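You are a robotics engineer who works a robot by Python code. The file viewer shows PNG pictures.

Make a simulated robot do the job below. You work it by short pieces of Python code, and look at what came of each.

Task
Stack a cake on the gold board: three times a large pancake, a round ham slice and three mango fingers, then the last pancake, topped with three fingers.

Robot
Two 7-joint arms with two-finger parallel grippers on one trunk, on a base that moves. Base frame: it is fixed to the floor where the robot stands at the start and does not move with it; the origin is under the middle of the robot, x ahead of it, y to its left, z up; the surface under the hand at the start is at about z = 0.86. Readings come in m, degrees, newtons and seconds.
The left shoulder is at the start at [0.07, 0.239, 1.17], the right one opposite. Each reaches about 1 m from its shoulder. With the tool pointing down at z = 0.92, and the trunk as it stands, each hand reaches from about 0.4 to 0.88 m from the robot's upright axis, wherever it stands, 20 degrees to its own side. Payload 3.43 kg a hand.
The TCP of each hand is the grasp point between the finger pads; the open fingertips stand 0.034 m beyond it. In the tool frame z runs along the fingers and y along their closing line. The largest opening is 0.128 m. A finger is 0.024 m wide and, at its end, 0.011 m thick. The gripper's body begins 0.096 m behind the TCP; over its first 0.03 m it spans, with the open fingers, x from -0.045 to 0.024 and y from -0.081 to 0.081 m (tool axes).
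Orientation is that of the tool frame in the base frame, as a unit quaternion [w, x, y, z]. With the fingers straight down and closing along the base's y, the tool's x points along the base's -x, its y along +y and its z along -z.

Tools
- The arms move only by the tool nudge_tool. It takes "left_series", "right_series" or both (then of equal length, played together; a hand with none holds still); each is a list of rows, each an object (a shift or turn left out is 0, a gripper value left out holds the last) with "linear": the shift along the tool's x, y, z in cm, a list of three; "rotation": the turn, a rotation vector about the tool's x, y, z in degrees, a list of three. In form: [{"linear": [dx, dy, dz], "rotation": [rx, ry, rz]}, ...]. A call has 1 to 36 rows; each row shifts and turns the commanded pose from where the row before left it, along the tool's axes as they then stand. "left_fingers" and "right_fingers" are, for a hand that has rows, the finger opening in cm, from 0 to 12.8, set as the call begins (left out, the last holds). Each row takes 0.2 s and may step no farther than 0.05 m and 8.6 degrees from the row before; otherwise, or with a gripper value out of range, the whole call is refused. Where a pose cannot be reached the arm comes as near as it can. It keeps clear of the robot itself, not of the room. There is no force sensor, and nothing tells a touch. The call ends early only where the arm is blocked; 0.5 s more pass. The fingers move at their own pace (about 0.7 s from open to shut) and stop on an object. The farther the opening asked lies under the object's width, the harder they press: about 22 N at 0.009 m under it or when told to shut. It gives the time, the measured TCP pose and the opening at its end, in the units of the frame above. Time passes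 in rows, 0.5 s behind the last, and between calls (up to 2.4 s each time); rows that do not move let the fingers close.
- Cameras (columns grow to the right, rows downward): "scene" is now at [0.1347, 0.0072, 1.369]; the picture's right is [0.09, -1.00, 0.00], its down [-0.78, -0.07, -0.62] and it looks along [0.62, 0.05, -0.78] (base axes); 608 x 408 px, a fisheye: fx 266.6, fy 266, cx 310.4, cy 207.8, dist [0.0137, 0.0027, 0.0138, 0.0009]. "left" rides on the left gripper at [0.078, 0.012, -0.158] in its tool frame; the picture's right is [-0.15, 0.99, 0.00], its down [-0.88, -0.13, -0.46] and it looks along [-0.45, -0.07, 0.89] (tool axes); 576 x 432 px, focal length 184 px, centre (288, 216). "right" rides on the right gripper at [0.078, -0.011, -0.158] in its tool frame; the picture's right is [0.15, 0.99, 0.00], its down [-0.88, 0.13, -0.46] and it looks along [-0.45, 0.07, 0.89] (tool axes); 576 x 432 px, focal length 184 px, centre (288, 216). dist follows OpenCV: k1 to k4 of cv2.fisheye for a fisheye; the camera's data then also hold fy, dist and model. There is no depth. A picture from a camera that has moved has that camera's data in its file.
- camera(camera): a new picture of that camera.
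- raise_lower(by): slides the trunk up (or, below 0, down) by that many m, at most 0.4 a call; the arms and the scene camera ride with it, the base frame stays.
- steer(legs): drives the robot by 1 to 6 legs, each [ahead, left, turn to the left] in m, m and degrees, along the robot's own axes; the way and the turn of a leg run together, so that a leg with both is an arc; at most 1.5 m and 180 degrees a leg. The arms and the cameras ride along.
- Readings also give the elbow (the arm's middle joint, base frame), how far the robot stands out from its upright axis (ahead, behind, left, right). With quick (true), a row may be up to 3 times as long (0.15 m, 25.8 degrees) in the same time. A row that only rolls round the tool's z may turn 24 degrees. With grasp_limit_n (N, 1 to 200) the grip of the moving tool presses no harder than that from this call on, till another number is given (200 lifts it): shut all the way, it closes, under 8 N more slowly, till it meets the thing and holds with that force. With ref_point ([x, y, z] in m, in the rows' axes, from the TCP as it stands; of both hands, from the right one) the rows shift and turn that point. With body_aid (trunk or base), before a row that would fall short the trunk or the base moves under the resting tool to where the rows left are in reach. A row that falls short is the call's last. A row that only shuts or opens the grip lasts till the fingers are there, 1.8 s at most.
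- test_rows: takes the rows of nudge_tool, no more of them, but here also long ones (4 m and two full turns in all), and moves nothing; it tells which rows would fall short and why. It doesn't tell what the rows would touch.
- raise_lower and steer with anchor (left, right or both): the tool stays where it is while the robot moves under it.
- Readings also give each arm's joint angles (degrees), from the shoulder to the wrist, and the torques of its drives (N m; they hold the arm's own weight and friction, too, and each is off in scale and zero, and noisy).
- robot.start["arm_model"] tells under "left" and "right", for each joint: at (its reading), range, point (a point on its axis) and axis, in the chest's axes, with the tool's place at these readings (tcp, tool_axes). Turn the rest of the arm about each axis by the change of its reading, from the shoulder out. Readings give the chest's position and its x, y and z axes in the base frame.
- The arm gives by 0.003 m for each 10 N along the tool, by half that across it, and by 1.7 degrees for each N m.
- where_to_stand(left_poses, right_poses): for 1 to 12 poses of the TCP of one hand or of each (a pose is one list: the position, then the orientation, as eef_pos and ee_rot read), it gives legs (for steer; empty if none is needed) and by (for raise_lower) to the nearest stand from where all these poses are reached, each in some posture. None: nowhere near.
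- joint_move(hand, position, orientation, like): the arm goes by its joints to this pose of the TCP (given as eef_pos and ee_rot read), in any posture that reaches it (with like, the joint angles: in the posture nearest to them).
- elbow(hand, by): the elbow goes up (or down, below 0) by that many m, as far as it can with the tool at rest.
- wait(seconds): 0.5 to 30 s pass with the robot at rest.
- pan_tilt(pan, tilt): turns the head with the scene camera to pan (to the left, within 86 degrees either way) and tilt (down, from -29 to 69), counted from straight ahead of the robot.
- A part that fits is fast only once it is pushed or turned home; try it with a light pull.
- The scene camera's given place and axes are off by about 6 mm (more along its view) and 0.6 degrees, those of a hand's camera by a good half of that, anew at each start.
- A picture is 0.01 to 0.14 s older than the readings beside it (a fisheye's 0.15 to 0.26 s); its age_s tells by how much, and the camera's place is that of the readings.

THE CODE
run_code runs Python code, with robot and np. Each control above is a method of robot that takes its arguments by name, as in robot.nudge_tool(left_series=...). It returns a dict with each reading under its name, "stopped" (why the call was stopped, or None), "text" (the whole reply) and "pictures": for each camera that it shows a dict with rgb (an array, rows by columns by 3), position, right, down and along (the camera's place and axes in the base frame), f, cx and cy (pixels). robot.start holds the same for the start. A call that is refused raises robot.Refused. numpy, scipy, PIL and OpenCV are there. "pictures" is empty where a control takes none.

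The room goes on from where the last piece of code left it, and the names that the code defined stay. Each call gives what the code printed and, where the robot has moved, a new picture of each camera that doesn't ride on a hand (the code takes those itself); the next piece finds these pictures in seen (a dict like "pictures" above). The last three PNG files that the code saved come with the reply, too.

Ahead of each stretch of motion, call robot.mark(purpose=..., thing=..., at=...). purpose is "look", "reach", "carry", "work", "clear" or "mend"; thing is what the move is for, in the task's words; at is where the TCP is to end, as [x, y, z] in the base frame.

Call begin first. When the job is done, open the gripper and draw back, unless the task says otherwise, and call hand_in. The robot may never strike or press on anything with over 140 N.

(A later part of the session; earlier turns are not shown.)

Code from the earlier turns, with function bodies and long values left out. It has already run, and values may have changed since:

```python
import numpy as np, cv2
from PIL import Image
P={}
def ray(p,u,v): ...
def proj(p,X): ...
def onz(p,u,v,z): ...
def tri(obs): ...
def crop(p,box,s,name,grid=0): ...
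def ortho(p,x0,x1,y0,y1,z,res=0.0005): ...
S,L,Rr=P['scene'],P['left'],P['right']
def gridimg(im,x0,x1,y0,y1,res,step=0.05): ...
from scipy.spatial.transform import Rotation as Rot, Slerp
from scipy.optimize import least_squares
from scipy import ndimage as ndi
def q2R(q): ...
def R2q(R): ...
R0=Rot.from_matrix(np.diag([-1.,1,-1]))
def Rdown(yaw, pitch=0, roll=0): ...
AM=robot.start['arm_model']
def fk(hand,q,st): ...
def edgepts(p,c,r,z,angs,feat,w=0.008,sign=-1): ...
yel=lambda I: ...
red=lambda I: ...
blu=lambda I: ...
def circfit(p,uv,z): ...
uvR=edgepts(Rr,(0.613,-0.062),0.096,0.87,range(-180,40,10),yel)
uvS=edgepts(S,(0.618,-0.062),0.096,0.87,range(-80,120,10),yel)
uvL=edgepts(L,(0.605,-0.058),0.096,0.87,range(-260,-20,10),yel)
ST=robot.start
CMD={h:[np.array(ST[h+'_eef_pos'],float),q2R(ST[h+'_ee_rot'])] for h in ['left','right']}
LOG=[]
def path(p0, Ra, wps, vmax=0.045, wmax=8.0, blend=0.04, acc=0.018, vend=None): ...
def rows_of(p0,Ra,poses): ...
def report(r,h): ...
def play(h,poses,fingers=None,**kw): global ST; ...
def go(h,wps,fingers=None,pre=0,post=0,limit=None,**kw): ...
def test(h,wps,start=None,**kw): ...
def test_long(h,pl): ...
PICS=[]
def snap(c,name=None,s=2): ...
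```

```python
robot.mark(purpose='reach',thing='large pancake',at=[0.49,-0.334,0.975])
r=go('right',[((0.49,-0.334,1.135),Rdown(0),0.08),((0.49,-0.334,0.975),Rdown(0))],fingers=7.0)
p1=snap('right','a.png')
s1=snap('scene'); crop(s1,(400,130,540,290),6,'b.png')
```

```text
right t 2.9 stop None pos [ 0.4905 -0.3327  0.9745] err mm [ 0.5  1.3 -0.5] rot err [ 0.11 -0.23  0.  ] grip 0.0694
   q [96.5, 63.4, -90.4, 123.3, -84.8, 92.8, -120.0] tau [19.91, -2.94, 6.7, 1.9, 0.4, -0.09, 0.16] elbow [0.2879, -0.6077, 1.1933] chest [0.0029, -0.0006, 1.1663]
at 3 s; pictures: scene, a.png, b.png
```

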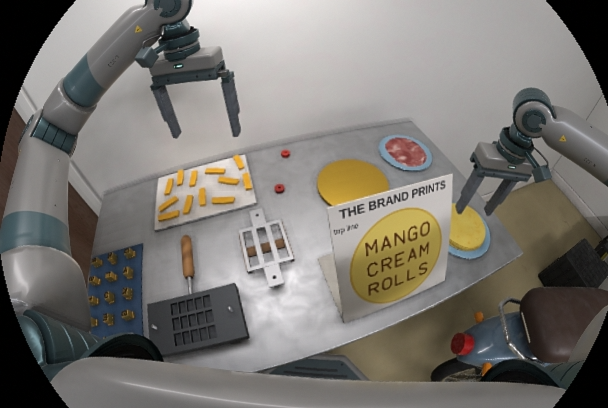

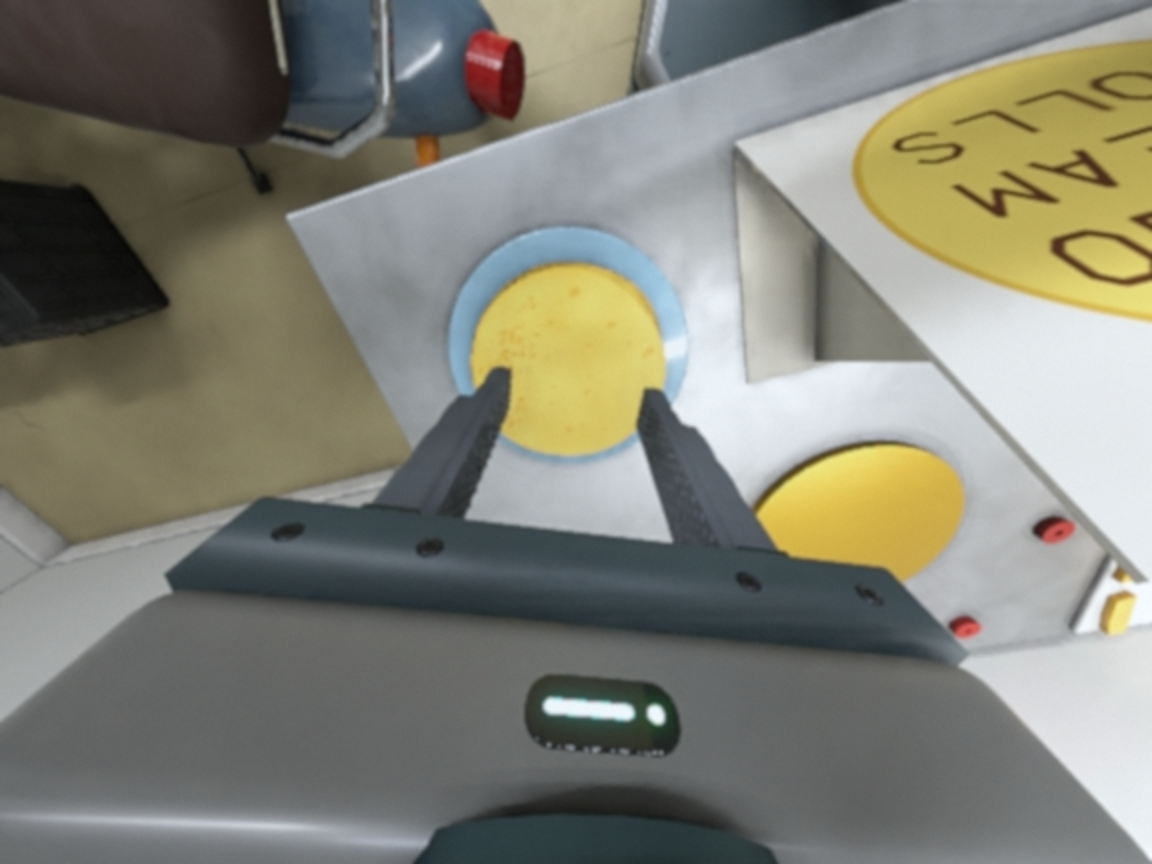

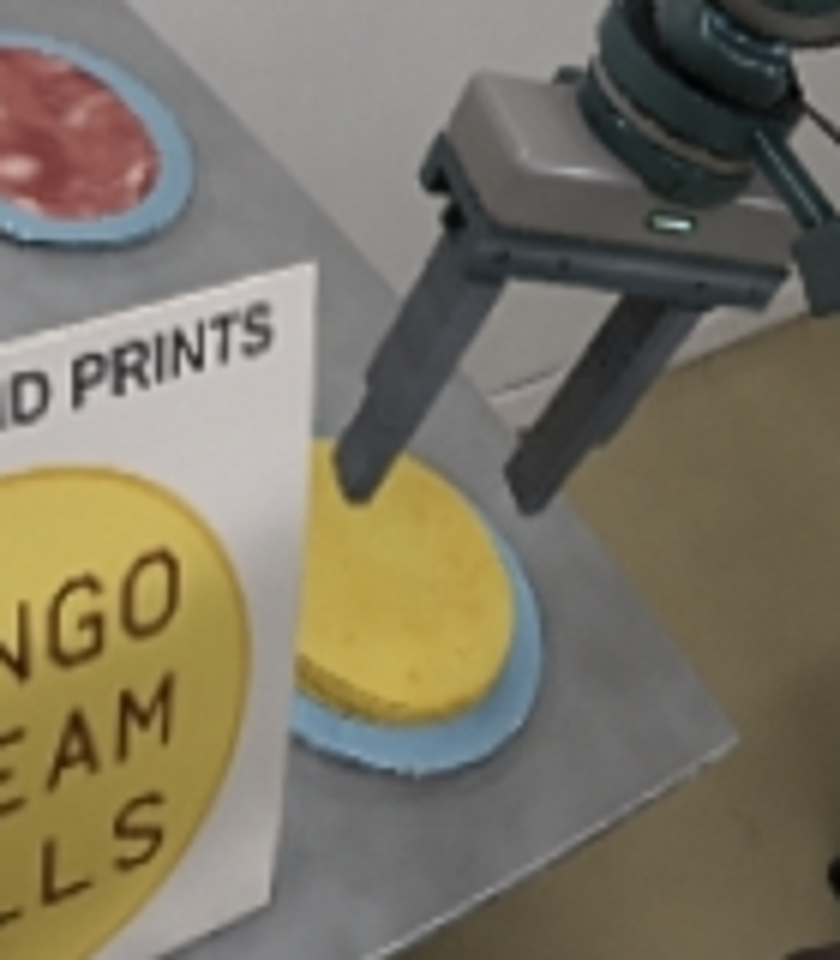

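```python
def tips(st,h):
    p=np.array(st[h+'_eef_pos']);R=q2R(st[h+'_ee_rot']);w=st[h+'_grip_width']/2
    return np.array([p+R.apply([x,s*(w+dy),0.034]) for s in(-1,1) for x,dy in((0.012,0),(0.012,0.011),(-0.012,0.011),(-0.012,0))])
def overlay(p,box,s,X,name=None,col=(255,0,0)):
    im=np.array(crop(p,box,s,None))
    for u,v in proj(p,X):
        cv2.circle(im,(int((u+0.5-box[0])*s),int((v+0.5-box[1])*s)),3,col,-1)
    if name: Image.fromarray(im).save(name)
    return im
a=overlay(p1,(215,165,365,235),8,tips(p1['st'],'right'))
b=overlay(Rr,(215,165,365,235),8,tips(Rr['st'],'right'))
c=overlay(L,(215,165,365,235),8,tips(L['st'],'left'))
Image.fromarray(np.vstack([a,b,c])).save('a.png')
a=overlay(s1,(440,185,510,235),8,tips(s1['st'],'right'))
b=overlay(S,(385,110,490,160),8,tips(S['st'],'right'))
c=overlay(S,(160,105,265,155),8,tips(S['st'],'left'))
Image.fromarray(np.vstack([np.pad(a,((0,0),(0,280),(0,0))),b,c])).save('b.png')
uvR=edgepts(Rr,(0.493,-0.34),0.071,0.87,range(0,360,10),yel)
uv1=edgepts(p1,(0.491,-0.336),0.068,0.885,[a for a in range(-180,180,10) if not 30<abs(a)<100],yel)
for z in [0.87,0.88,0.89,0.9]:
    print(z,circfit(Rr,uvR,z),circfit(p1,uv1,z))
crop(p1,(215,105,355,240),8,'c.png')
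```

```text
0.87 (array([ 0.4935, -0.3412,  0.0707]), np.float64(0.0011861638976349246)) (array([ 0.496 , -0.3381,  0.0727]), np.float64(0.0011606025537822086))
0.88 (array([ 0.4917, -0.3377,  0.0691]), np.float64(0.0011597048043540032)) (array([ 0.4928, -0.3384,  0.0699]), np.float64(0.0011156146537512823))
0.89 (array([ 0.49  , -0.3343,  0.0676]), np.float64(0.0011332453156340028)) (array([ 0.4896, -0.3386,  0.0672]), np.float64(0.0010707174930694291))
0.9 (array([ 0.4882, -0.3308,  0.066 ]), np.float64(0.0011067854432200736)) (array([ 0.4864, -0.3389,  0.0644]), np.float64(0.0010259090776052473))
at 3 s; pictures: a.png, b.png, c.png
```

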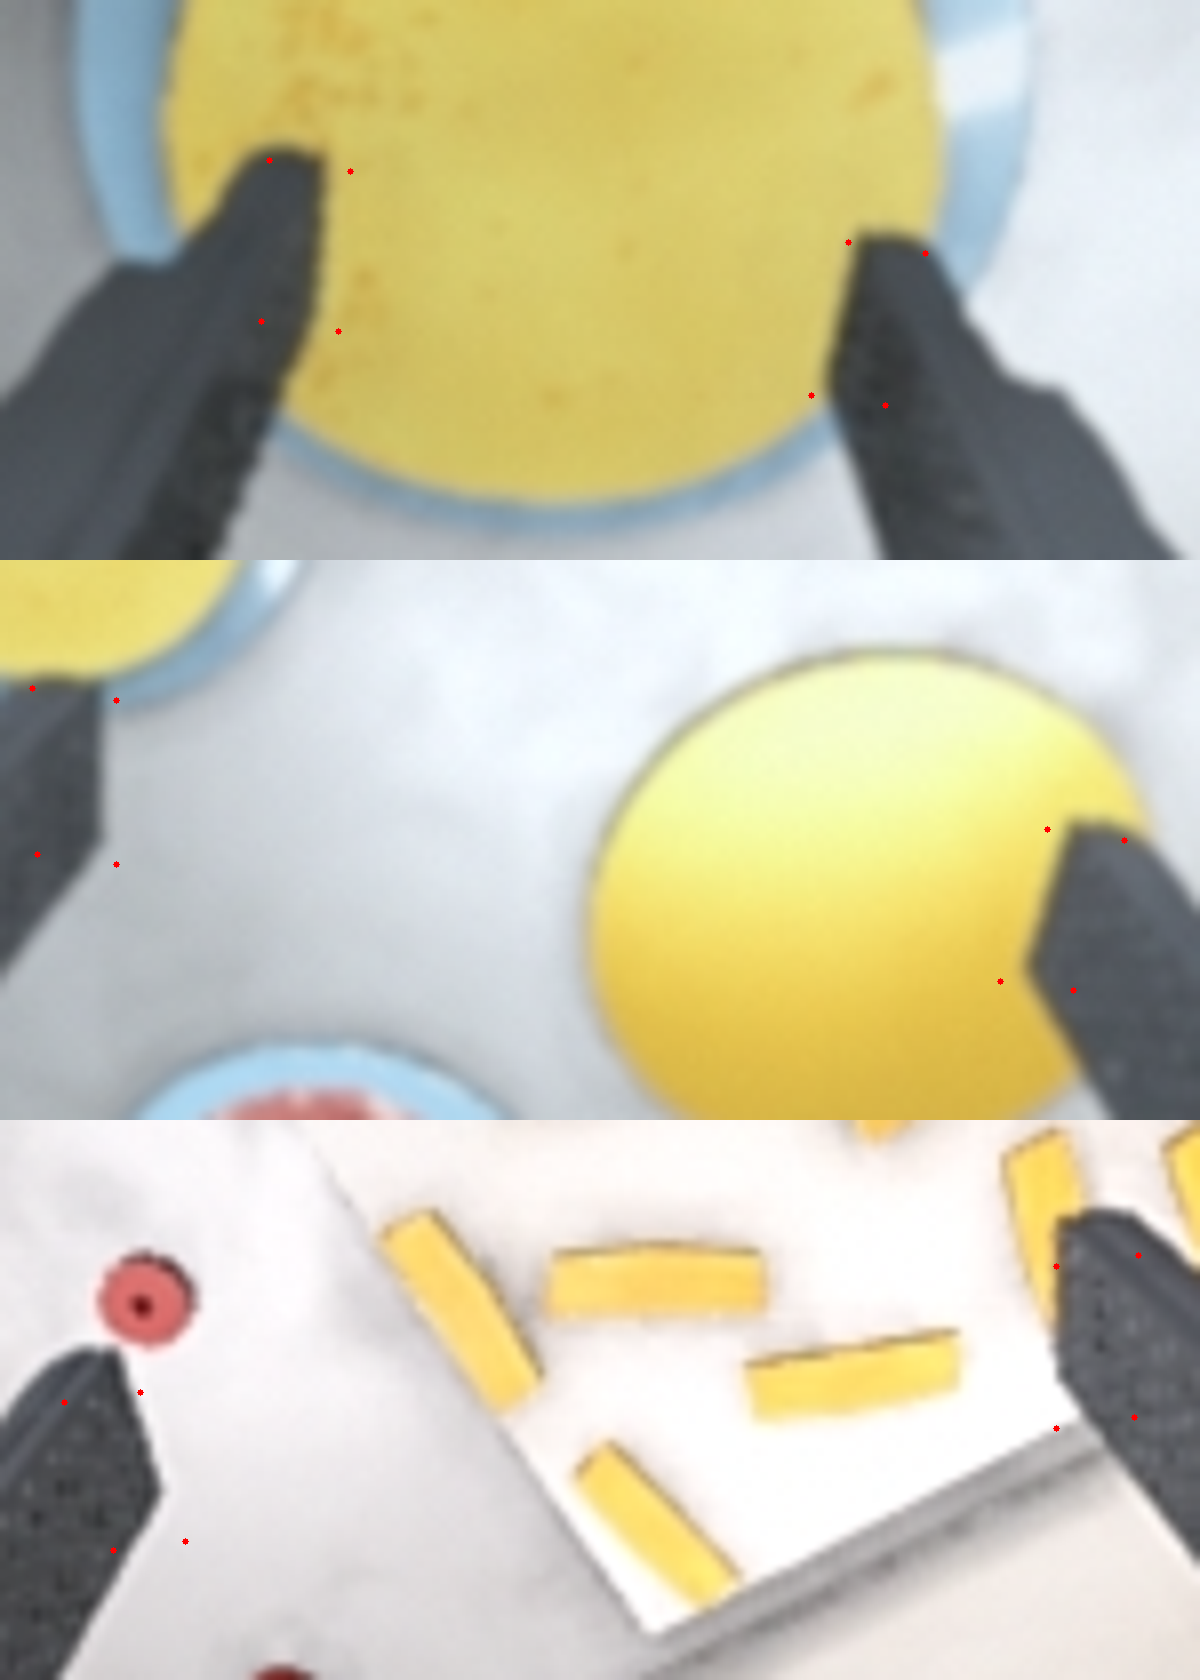

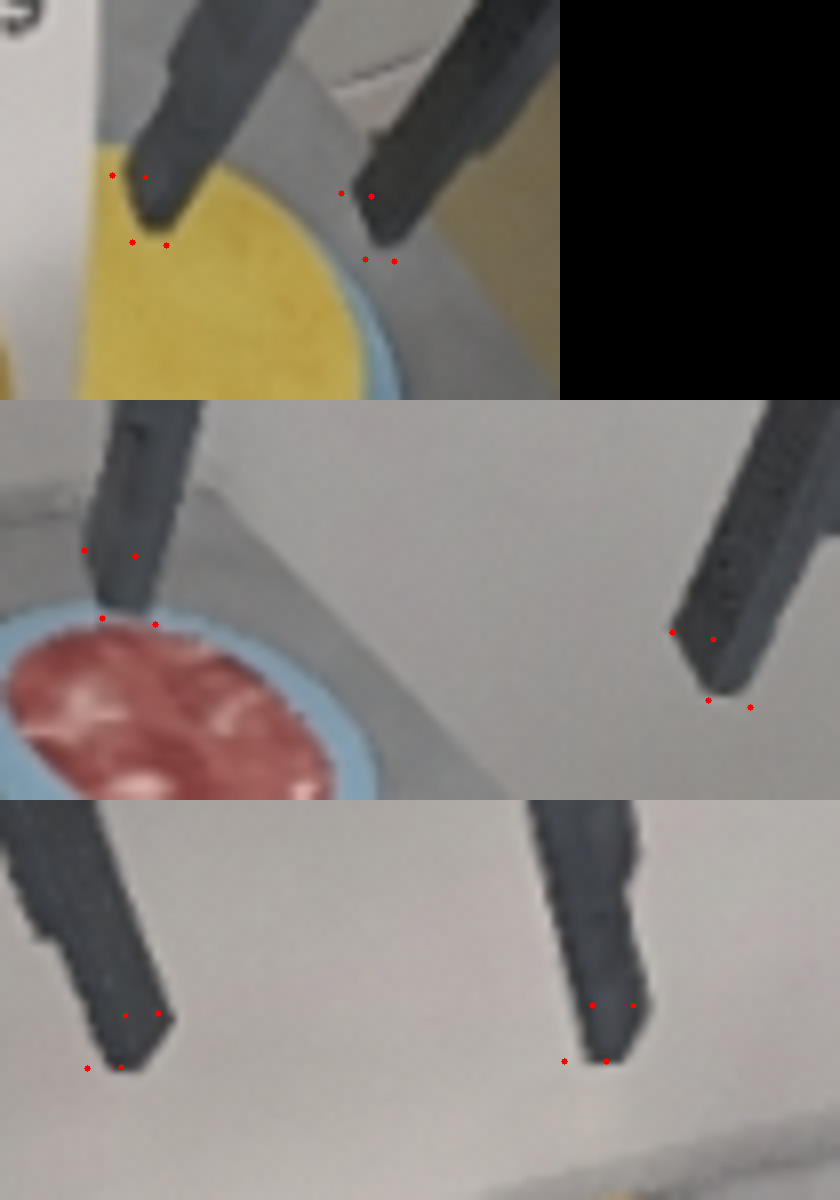

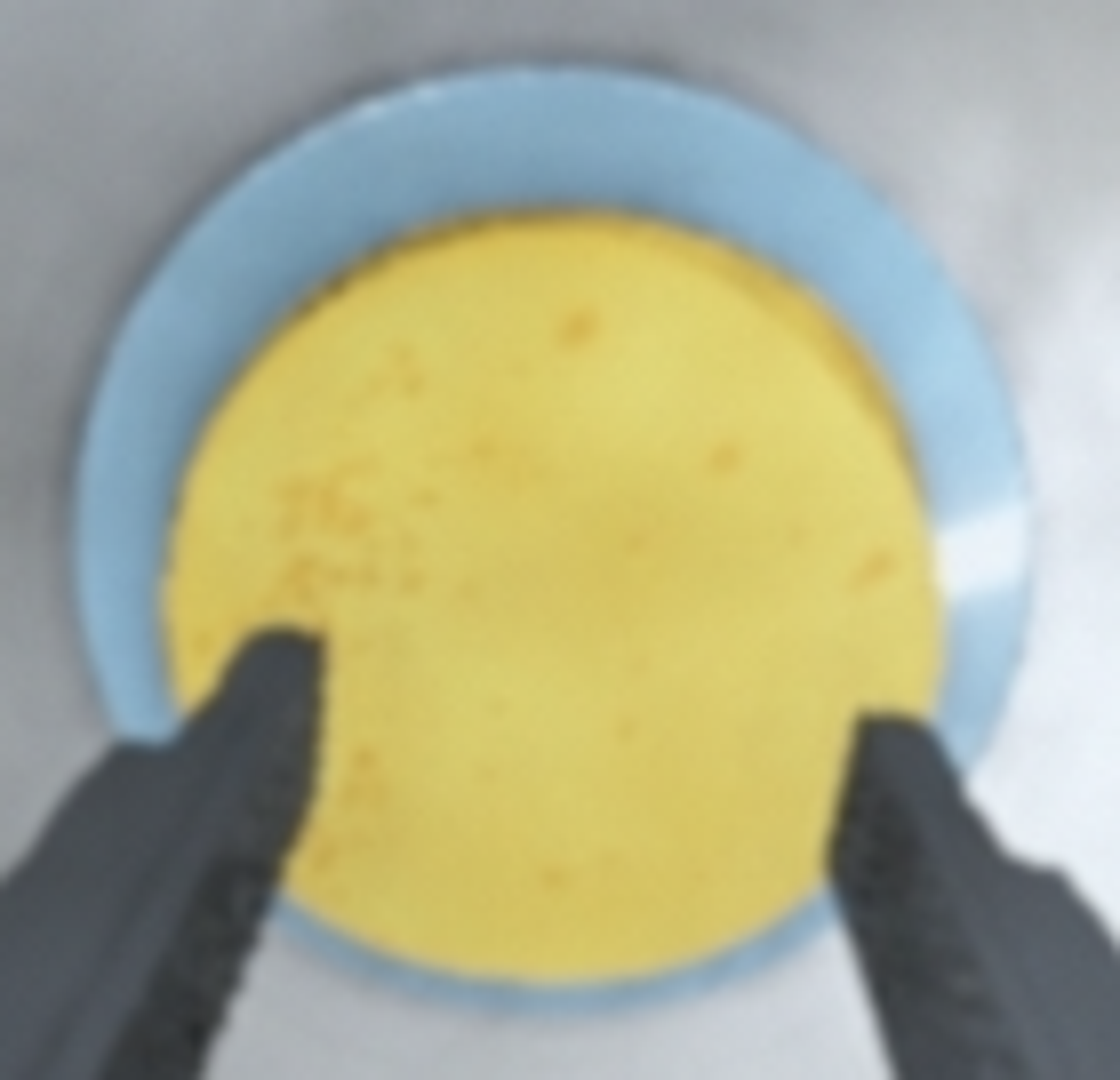

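```python
def montage(items,name,s=12,h=12,cols=6):
    tiles=[]
    for lab,p,u,v in items:
        u0,v0=int(round(u))-h,int(round(v))-h
        im=np.array(crop(p,(u0,v0,u0+2*h,v0+2*h),s,None))
        c=(int((u+0.5-u0)*s),int((v+0.5-v0)*s))
        cv2.drawMarker(im,c,(0,255,0),cv2.MARKER_CROSS,14,1)
        cv2.putText(im,f'{lab} {u:.1f},{v:.1f}',(2,12),0,0.42,(255,0,255),1)
        tiles.append(np.pad(im,((1,1),(1,1),(0,0))))
    while len(tiles)%cols: tiles.append(np.zeros_like(tiles[0]))
    Image.fromarray(np.vstack([np.hstack(tiles[i:i+cols]) for i in range(0,len(tiles),cols)])).save(name)
V={'S':S,'L':L,'R':Rr,'p1':p1,'s1':s1}
h2=lambda u,v:(u/2-0.5,v/2-0.5)
F={'tc':{'R':h2(255,201),'p1':h2(286,216),'S':h2(1045,508)},
'sBR':{'R':h2(511,157),'p1':h2(735,143),'S':h2(889,564)},
'sTR':{'R':h2(524,312),'p1':h2(1148,581),'S':h2(905,349)},
'sTL':{'R':h2(931,198),'S':h2(656,416)},
'n1':{'R':h2(790,420),'p1':h2(1054,530),'L':h2(466,375),'S':h2(559.5,377)},
'n2':{'p1':h2(965,627),'L':h2(501,476),'S':h2(571,307)},
'sb':{'p1':h2(749,382),'L':h2(146,332)},
'sb2':{'S':h2(636,516),'L':h2(292,193)},
'box':{'R':h2(174,289),'p1':h2(168,303)},
'h1':{'R':h2(858,355),'L':h2(471,277),'S':h2(515,433)},
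'h2':{'L':h2(339,86),'S':h2(549,555)},
'b1':{'S':h2(514,407),'L':h2(500,321),'R':h2(843,388)},
'b2':{'S':h2(309,459),'L':h2(754,151),'R':h2(1087,334)},
'b3':{'S':h2(312,356),'L':h2(815,344),'R':h2(1040,470)},
'b4':{'S':h2(491,310),'L':h2(593,458),'R':h2(836,509)},
'mat':{'S':h2(287,488),'L':h2(783,90),'R':h2(1125,301)},
}
items=[(k+':'+c,V[c],*uv) for k in F for c,uv in F[k].items()]
montage(items[:24],'a.png',s=10);montage(items[24:],'b.png',s=10)
```

```text
at 3 s; pictures: a.png, b.png
```

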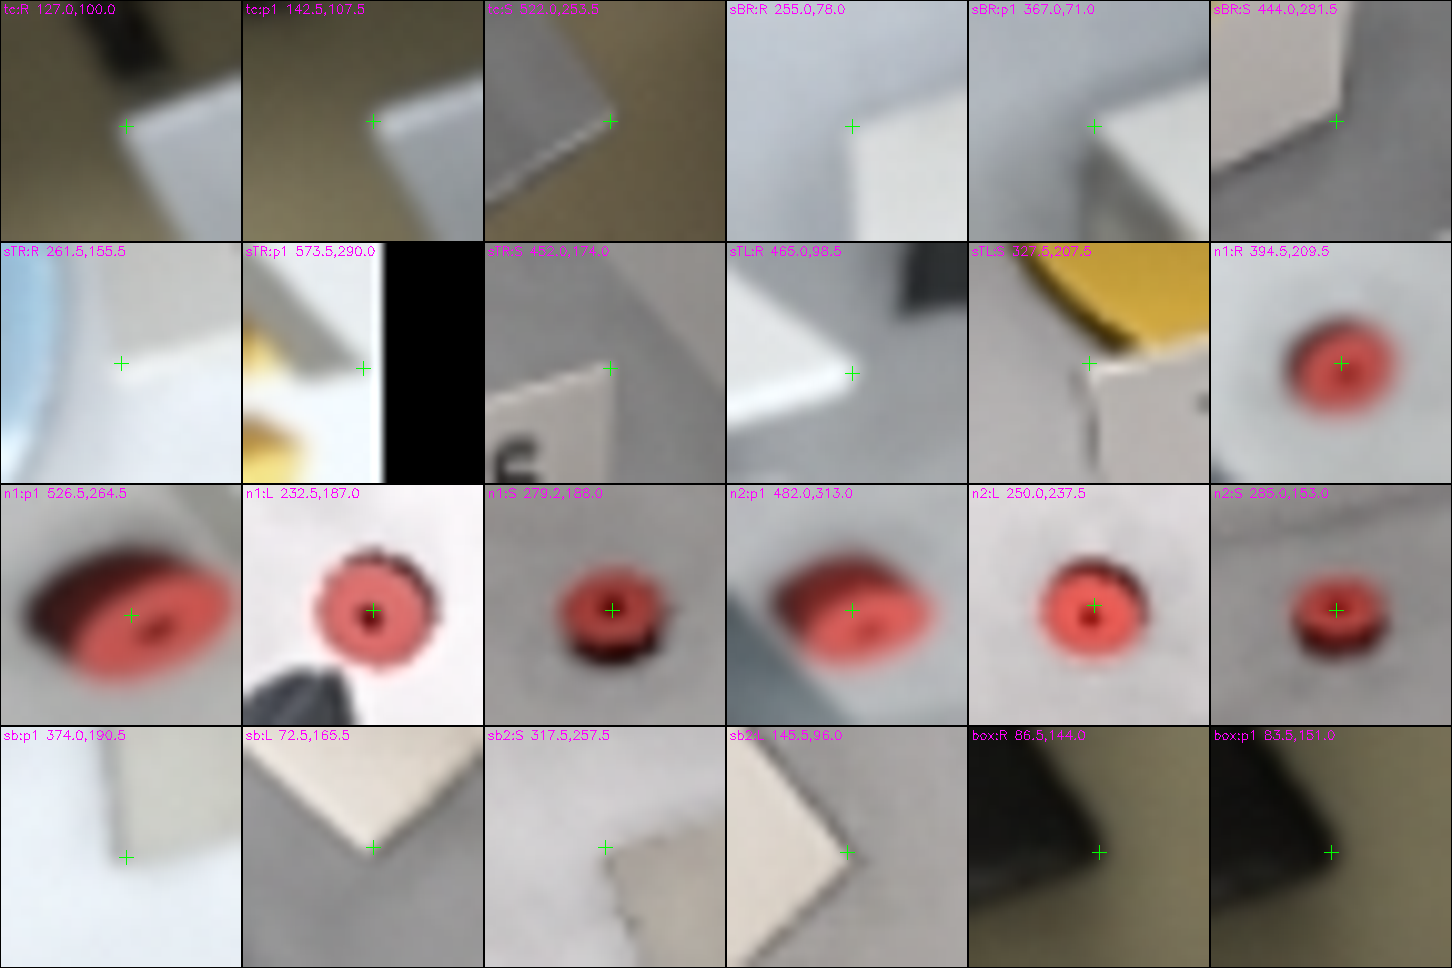

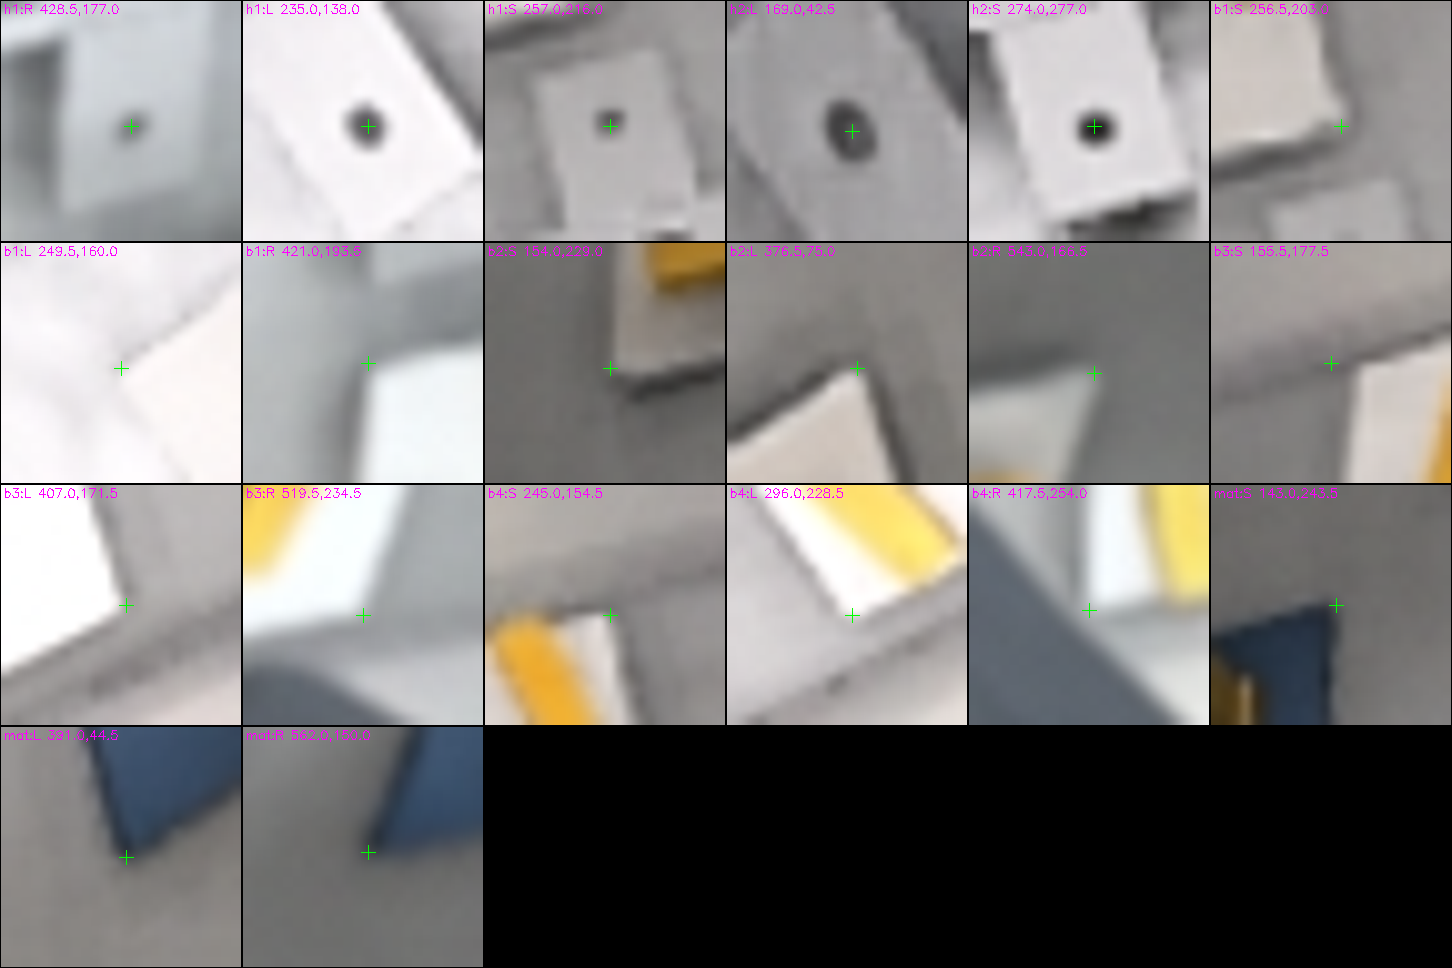

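```python
F={'tc':{'R':(126.0,99.7),'p1':(142.3,107.2),'S':(522.3,253.3)},
'sBR':{'R':(255,78),'p1':(366.5,70.8),'S':(444.3,280.3)},
'sTR':{'R':(261.3,156.5),'S':(452.2,173.7)},
'sTL':{'R':(466,98),'S':(327.3,208)},
'n1':{'R':(395,210.4),'p1':(528.7,265.7),'L':(232.4,187.6),'S':(279.2,187.6)},
'n2':{'p1':(483.5,314.6),'L':(249.7,238.6),'S':(285.1,152.2)},
'sb':{'p1':(373,191.8),'L':(72.3,166.6)},
'sb2':{'S':(317.3,258),'L':(146.3,96.6)},
'box':{'R':(87,143.8),'p1':(84,151)},
'h1':{'R':(428.5,177.1),'L':(234.7,138),'S':(257,215.7)},
'h2':{'L':(168.8,42.5),'S':(274.1,277.2)},
'b1':{'S':(257.3,202),'L':(249.5,160),'R':(421.1,194.3)},
'b2':{'S':(154.3,229.3),'L':(376.6,74.5),'R':(543.6,166)},
'b3':{'S':(158,178),'L':(407,172),'R':(519.3,234)},
'b4':{'S':(245,154.3),'L':(295.8,229),'R':(417.3,254.2)},
'mat':{'S':(143,243.2),'L':(391,44.8),'R':(561.5,150.3)},
'sp1':{'p1':(579/8+214.5,327/8+104.5),'R':(265/6+169.5,170/6+94.5),'S':(1015/6+299.5,797/6+109.5)},
'sp2':{'p1':(724/8+214.5,458/8+104.5),'R':(343/6+169.5,230/6+94.5)},
'sp3':{'p1':(877/8+214.5,567/8+104.5),'R':(421/6+169.5,288/6+94.5)},
}
def o8(u,v,b): return (u/8+b[0]-0.5,v/8+b[1]-0.5)
B=(215,165)
TF=[('p1','right',-1,1,0,o8(326,155,B)),('p1','right',-1,-1,0,o8(318,315,B)),('p1','right',1,1,0,o8(857,233,B)),('p1','right',1,-1,0,o8(829,385,B)),
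('R','right',-1,1,0,o8(103,123,B)),('R','right',-1,-1,0,o8(101,282,B)),('R','right',1,1,0,o8(1069,260,B)),('R','right',1,-1,0,o8(1027,408,B)),
('L','left',-1,1,0,o8(120,229,B)),('L','left',-1,-1,0,o8(162,372,B)),('L','left',1,1,0,o8(1058,97,B)),('L','left',1,-1,0,o8(1058,258,B)),
('s1','right',1,1,1,o8(157,232,(440,185))),('s1','right',-1,1,1,o8(386,247,(440,185))),
('S','right',1,1,1,o8(128,213,(385,110))),('S','right',-1,1,1,o8(724,294,(385,110))),
('S','left',1,1,1,o8(124,272,(160,105))),('S','left',-1,1,1,o8(604,263,(160,105)))]
def corr(p,e):
    M=np.c_[p['right'],p['down'],p['along']]
    U,_,Vt=np.linalg.svd(M);M=U@Vt
    q=dict(p);q['position']=p['position']+M@e[:3]
    M2=M@Rot.from_rotvec(e[3:]).as_matrix()
    q['right'],q['down'],q['along']=M2.T
    return q
cams=['scene','left','right']
def bundle(V,F,TF,same=()):
    vk=list(V);fk_=list(F)
    X0=np.array([tri([(V[c],*uv) for c,uv in F[k].items()])[0] for k in fk_])
    def unpack(x):
        E={c:x[6*i:6*i+6] for i,c in enumerate(cams)}
        N={v:x[18+6*i:24+6*i] for i,v in enumerate(vk)}
        o=18+6*len(vk); return E,N,x[o:o+3],x[o+3:].reshape(-1,3)
    def res(x):
        E,N,g,X=unpack(x);r=[]
        C={v:corr(V[v],E[V[v]['cam']]+N[v]) for v in vk}
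        for i,k in enumerate(fk_):
            for c,uv in F[k].items(): r+=list((proj(C[c],X[i])[0]-uv)/0.4)
        for v,h,s,xs,mid,uv in TF:
            st=V[v]['st'];Pt=np.array(st[h+'_eef_pos'])+q2R(st[h+'_ee_rot']).apply([xs*(0.012+g[2]),s*(st[h+'_grip_width']/2+g[0]+mid*0.0035),0.034+g[1]])
            cc=corr(V[v],E[V[v]['cam']]) if V[v]['cam']==h else C[v]
            r+=list((proj(cc,Pt)[0]-uv)/(0.5 if not mid else 0.7))
        for c in cams:
            k=1 if c=='scene' else 0.6
            r+=list(E[c][:3]/(0.005*k))+list(E[c][3:]/np.radians(0.6*k))
        for v in vk: r+=list(N[v][:3]/0.0005)+list(N[v][3:]/np.radians(0.1))
        r+=[(g[0]-0.002)/0.002,g[1]/0.0007,g[2]/0.001]
        for a,b,sg in same: r.append((X[fk_.index(a),2]-X[fk_.index(b),2])/sg)
        return np.array(r)
    x0=np.r_[np.zeros(18+6*len(vk)+3),X0.ravel()]
    s=least_squares(res,x0,loss='soft_l1',x_scale=0.001)
    E,N,g,X=unpack(s.x); cov=np.linalg.inv(s.jac.T@s.jac); sd=unpack(np.sqrt(np.diag(cov)))
    print('rms',np.sqrt(np.mean(s.fun**2)),'g',g)
    for c in cams: print(c,E[c][:3]*1000,np.degrees(E[c][3:]))
    for v in vk: print(v,N[v][:3]*1000,np.degrees(N[v][3:]))
    for i,k in enumerate(fk_): print(k,X[i],np.round(sd[3][i]*1000,1))
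    return E,N,dict(zip(fk_,X))
same=[('n1','n2',0.0003),('b1','b2',0.0005),('b1','b3',0.0005),('b1','b4',0.0005),('sb','sb2',0.0005),('sp1','sp2',0.0005),('sp1','sp3',0.0005),('h1','h2',0.001),('sTR','sTL',0.001)]
E,N,X=bundle(V,F,TF,same)
def C(p): return corr(p,E[p['cam']])
CV={v:corr(V[v],E[V[v]['cam']]+N[v]) for v in V}
for z in [0.87,0.88,0.89,0.9]:
    print(z,circfit(CV['R'],uvR,z),circfit(CV['p1'],uv1,z))
```

```text
rms 0.5844816400554046 g [ 0.0019  0.0001 -0.0004]
scene [-1.3296  0.9217 -6.2078] [-0.0974 -0.2728  0.2393]
left [ 1.3536  4.8769 -0.6646] [-0.5351  0.0385 -0.0786]
right [0.269  1.1102 3.402 ] [-0.1586 -0.0888 -0.0073]
S [ 0.0784  0.0294 -0.1043] [-0.011   0.0483  0.0098]
L [-0.1297 -0.0465  0.0124] [-0.0074 -0.0216 -0.0077]
R [0.0758 0.1726 0.0323] [-0.0363 -0.0366  0.0227]
p1 [-0.0047 -0.135   0.1136] [0.0166 0.0513 0.0028]
s1 [-0.0918 -0.0203  0.0637] [ 0.0083 -0.0583 -0.0036]
tc [ 0.4262 -0.5311  0.8575] [1.2 2.7 3.5]
sBR [ 0.3508 -0.2622  0.8665] [0.9 0.8 1.8]
sTR [ 0.4609 -0.2135  1.0752] [0.9 0.7 1.5]
sTL [0.3658 0.0056 1.0752] [0.8 0.9 1.4]
n1 [0.5845 0.1295 0.8714] [1.3 1.1 1.7]
n2 [0.7252 0.1353 0.8714] [1.7 1.2 1.8]
sb [ 0.4909 -0.2017  0.8644] [1.1 1.2 2.3]
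sb2 [0.3946 0.019  0.8643] [1.3 1.  2.3]
box [ 0.7448 -1.5097 -0.006 ] [ 29.1 111.4 110. ]
h1 [0.4854 0.1656 0.8799] [1.2 1.  1.9]
h2 [0.3348 0.1008 0.8802] [1.2 1.1 2. ]
b1 [0.5327 0.1786 0.8685] [1.5 1.5 2.2]
b2 [0.4225 0.4345 0.8686] [1.5 1.8 2.2]
b3 [0.6052 0.5135 0.8686] [2.  2.3 2.2]
b4 [0.7151 0.2568 0.8685] [2.2 1.3 2.2]
mat [0.384  0.4582 0.8613] [1.6 2.  2.4]
sp1 [ 0.4423 -0.3413  0.8806] [0.9 0.8 2. ]
sp2 [ 0.4587 -0.3145  0.8806] [1.  0.8 2. ]
sp3 [ 0.4731 -0.2853  0.8806] [1.  0.8 2. ]
0.87 (array([ 0.4972, -0.3405,  0.0704]), np.float64(0.0012116349165779833)) (array([ 0.4983, -0.3377,  0.072 ]), np.float64(0.001164093318469424))
0.88 (array([ 0.4954, -0.337 ,  0.0689]), np.float64(0.0011844565373661541)) (array([ 0.4951, -0.3379,  0.0693]), np.float64(0.0011185252447551252))
0.89 (array([ 0.4936, -0.3335,  0.0673]), np.float64(0.0011572778269442754)) (array([ 0.4919, -0.3382,  0.0665]), np.float64(0.0010730488068075616))
0.9 (array([ 0.4918, -0.33  ,  0.0657]), np.float64(0.001130098758096593)) (array([ 0.4887, -0.3384,  0.0637]), np.float64(0.0010276620672990389))
at 3 s; pictures: none, as the robot has not moved
```

```python
robot.mark(purpose='reach',thing='large pancake',at=[0.496,-0.339,0.912])
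r=go('right',[((0.4955,-0.340,0.921),Rdown(0))],vend=0.006)
p2=snap('right'); crop(p2,(195,110,375,270),6,'a.png')
s2=snap('scene'); crop(s2,(430,180,510,270),10,'b.png')
for i in range(3):
    rr=robot.camera(camera='right'); print({k:v for k,v in rr.items() if k not in('pictures',)})
```

```text
right t 4.1 stop None pos [ 0.4945 -0.3395  0.9223] err mm [-1.   0.5  1.3] rot err [ 0.11 -0.11  0.  ] grip 0.0694
   q [90.7, 63.9, -92.2, 122.6, -90.8, 88.3, -121.3] tau [19.65, -0.38, 5.56, 2.33, 0.31, -0.16, 0.02] elbow [0.288, -0.6076, 1.172] chest [0.0029, -0.0007, 1.1663]
{'stopped': None, 'text': 'taken', 'taken': ''}
{'stopped': None, 'text': 'taken', 'taken': ''}
{'stopped': None, 'text': 'taken', 'taken': ''}
at 4 s; pictures: scene, a.png, b.png
```

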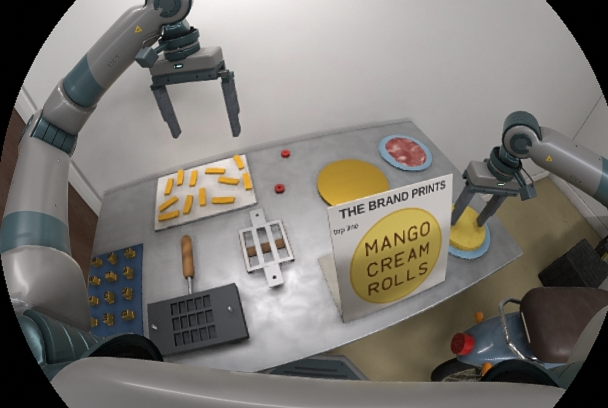

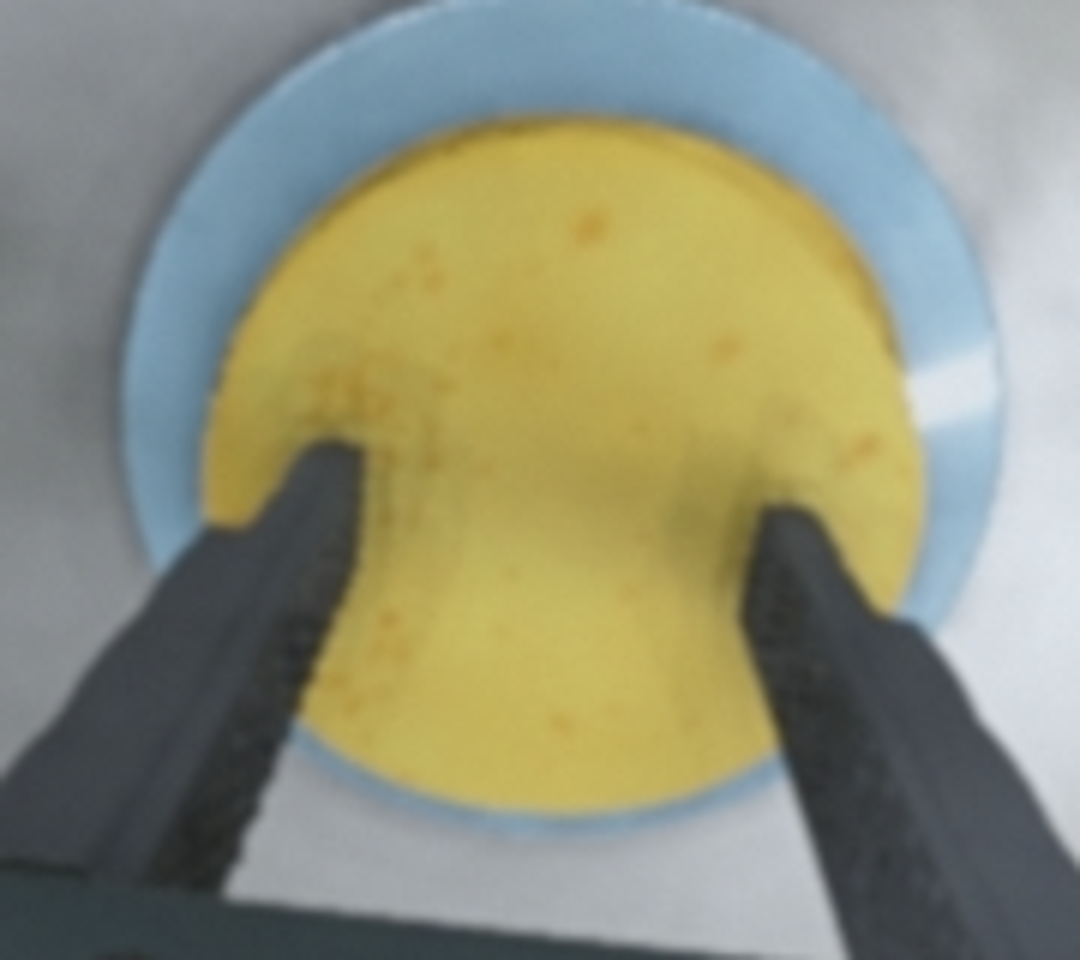

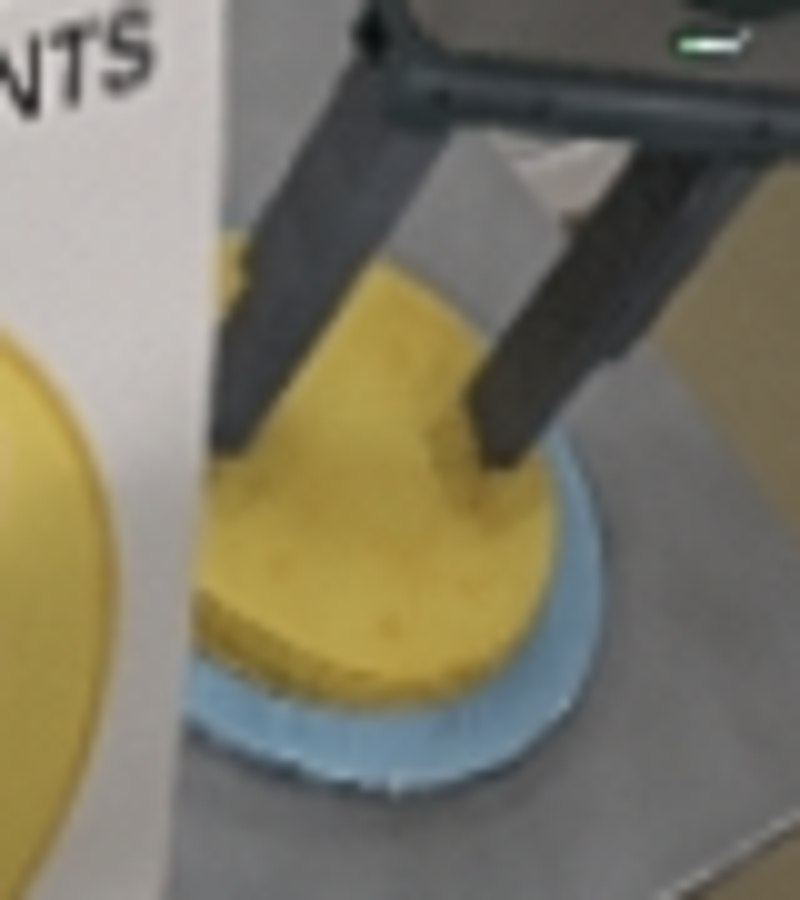

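```python
def planefit(pa,pb,c,r,zs,feat=None,maskfn=None,res=0.0005):
    # affine scale between top-down views at trial heights
    for z in zs:
        A=ortho(pa,c[0]-r,c[0]+r,c[1]-r,c[1]+r,z,res).astype(np.float32);Bm=ortho(pb,c[0]-r,c[0]+r,c[1]-r,c[1]+r,z,res).astype(np.float32)
        yield z,A,Bm
c1,c2=C(p1),C(p2)
angs=list(range(-28,29,4))+list(range(-120,-96,4))+list(range(92,116,4))
u1=edgepts(c1,(0.4955,-0.338),0.069,0.881,angs,yel,w=0.006)
u2=edgepts(c2,(0.4955,-0.338),0.069,0.881,angs,yel,w=0.006)
for z in [0.87,0.88,0.89]:
    print(z,circfit(c1,u1,z),circfit(c2,u2,z))
sp2=[(590/6+194.5,226/6+109.5),(724/6+194.5,349/6+109.5),(864/6+194.5,447/6+109.5),(562/6+194.5,722/6+109.5),(390/6+194.5,621/6+109.5)]
sp1=[(579/8+214.5,327/8+104.5),(724/8+214.5,458/8+104.5),(877/8+214.5,567/8+104.5),(553/8+214.5,877/8+104.5),(364/8+214.5,757/8+104.5)]
for z in [0.87,0.88,0.89]:
    A=np.array([onz(c1,*u,z) for u in sp1]);Bm=np.array([onz(c2,*u,z) for u in sp2])
    print(z,A.mean(0)-Bm.mean(0),np.linalg.norm(A-A.mean(0))/np.linalg.norm(Bm-Bm.mean(0)))
ims=[gridimg(ortho(c,0.40,0.59,-0.435,-0.245,0.881,0.0004),0.40,0.59,-0.435,-0.245,0.0004,0.05) for c in (CV['R'],c1,c2)]
Image.fromarray(np.hstack(ims)).save('a.png')
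```

```text
0.87 (array([ 0.4999, -0.3383,  0.0712]), np.float64(0.0006277655123850325)) (array([ 0.5012, -0.3379,  0.0718]), np.float64(0.0006680156416911517))
0.88 (array([ 0.4966, -0.3385,  0.0685]), np.float64(0.0006036187834710301)) (array([ 0.4973, -0.3385,  0.0683]), np.float64(0.0006355794409980648))
0.89 (array([ 0.4934, -0.3387,  0.0657]), np.float64(0.0005794806489619591)) (array([ 0.4935, -0.3391,  0.0649]), np.float64(0.0006031872561940085))
0.87 [-0.0013 -0.0004  0.    ] 0.9925384787621903
0.88 [-0.0008  0.0001  0.    ] 1.0026652400677423
0.89 [-0.0003  0.0006  0.    ] 1.013868871153226
at 4 s; pictures: a.png
```

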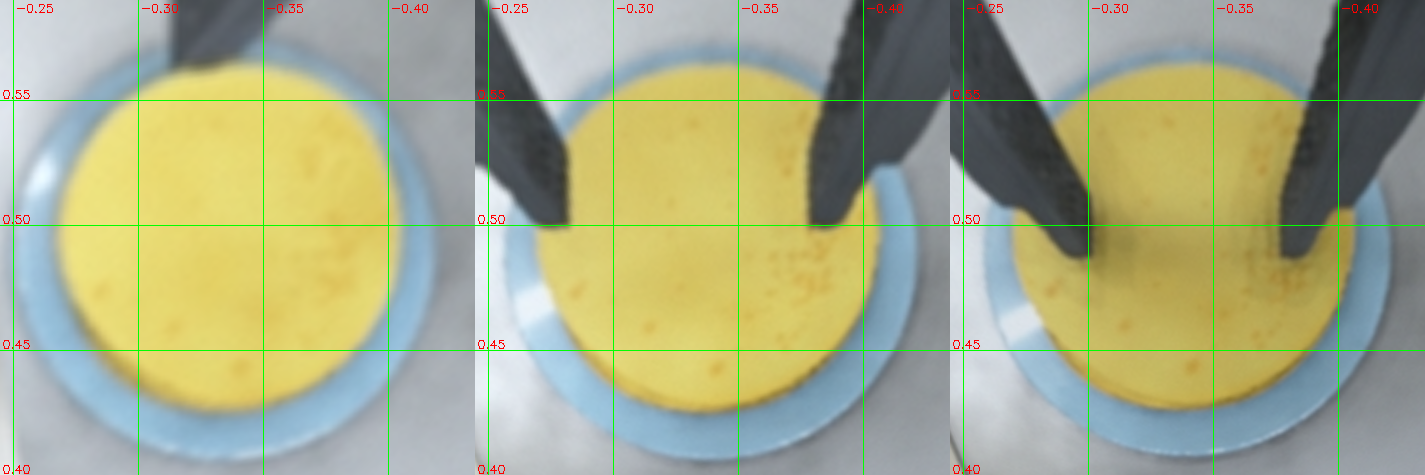

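```python
def jac(h,st):
    q=np.array(st[h+'_joint angles'],float);p0=fk(h,q,st)[0][-1];J=[]
    for i in range(7):
        d=q.copy();d[i]+=0.01;J.append((fk(h,d,st)[0][-1]-p0)/np.radians(0.01))
    return np.array(J).T
t0=np.array(ST['right_joint torques'])
r=go('right',[((0.4965,-0.3395,0.9115),Rdown(0))],vend=0.004,acc=0.005)
print('dtau',np.array(ST['right_joint torques'])-t0,'Jz',jac('right',ST)[2])
p3=snap('right'); crop(p3,(195,110,375,270),6,'a.png')
c3=C(p3)
u3=edgepts(c3,(0.4955,-0.338),0.069,0.881,angs,yel,w=0.006)
print(circfit(c3,u3,0.88))
```

```text
right t 5.0 stop None pos [ 0.4957 -0.3385  0.9125] err mm [-0.8  1.   1. ] rot err [ 0.11 -0.23  0.  ] grip 0.0693
   q [89.7, 63.7, -92.6, 122.4, -91.9, 87.5, -121.3] tau [19.03, 0.14, 5.81, 1.94, 0.19, -0.19, 0.02] elbow [0.2891, -0.6079, 1.1645] chest [0.0029, -0.0007, 1.1663]
dtau [-0.62  0.52  0.25 -0.39 -0.12 -0.03  0.  ] Jz [ 0.4227  0.0002  0.3352  0.0084 -0.0009 -0.0008  0.    ]
(array([ 0.4973, -0.3376,  0.0681]), np.float64(0.0007369243588204933))
at 5 s; pictures: scene, a.png
```

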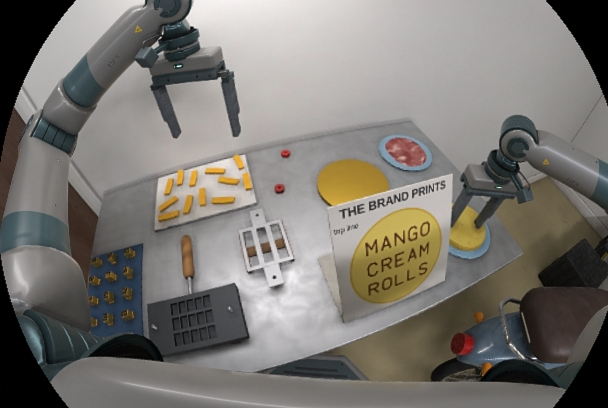

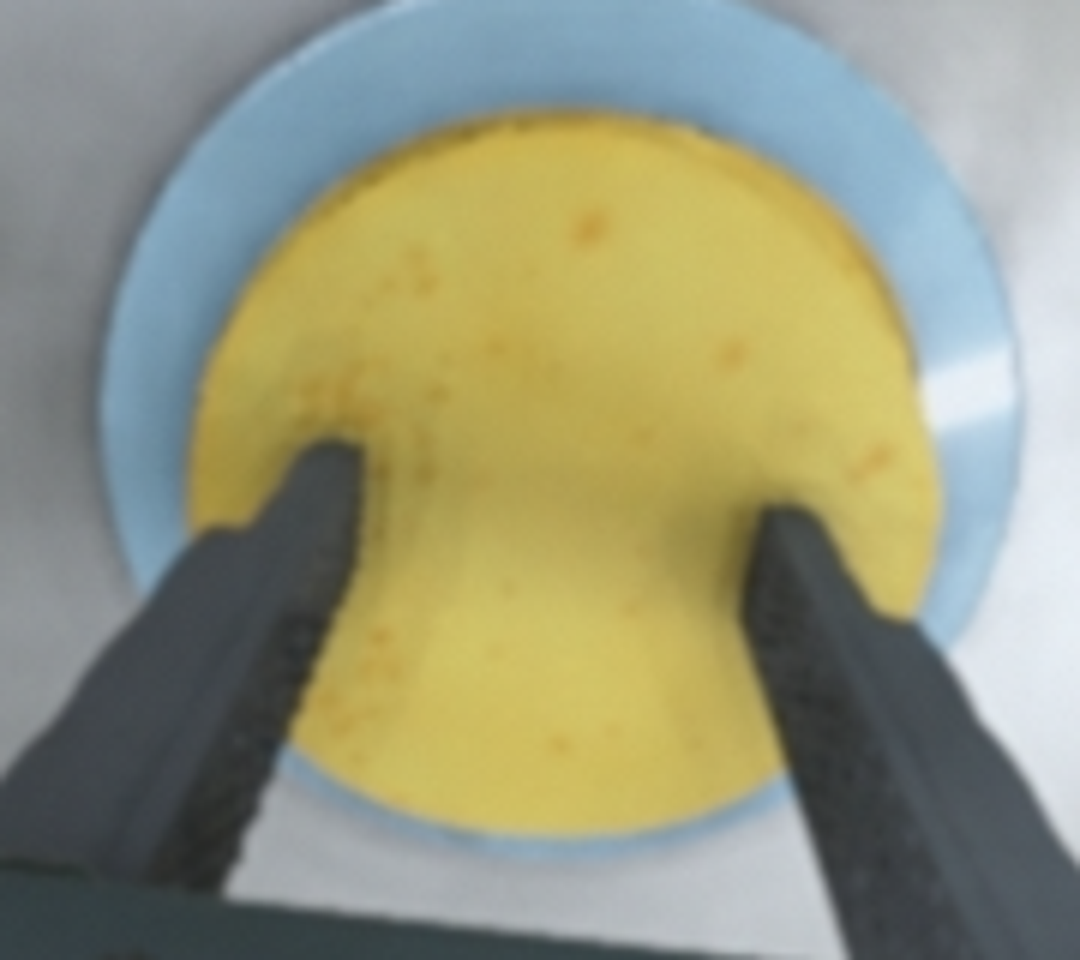

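```python
def enh(im,lo=1,hi=99):
    im=im.astype(float); a,b=np.percentile(im,lo,axis=(0,1)),np.percentile(im,hi,axis=(0,1))
    return np.clip((im-a)/(b-a)*255,0,255).astype(np.uint8)
ims=[gridimg(ortho(c,0.40,0.59,-0.435,-0.245,0.879,0.00028),0.40,0.59,-0.435,-0.245,0.00028,0.05) for c in (c2,c3)]
Image.fromarray(np.hstack(ims)).save('a.png')
s3=snap('scene')
Image.fromarray(np.hstack([np.array(crop(s,(440,200,500,265),11,None)) for s in (s2,s3)])).save('b.png')
```

```text
at 5 s; pictures: a.png, b.png
```

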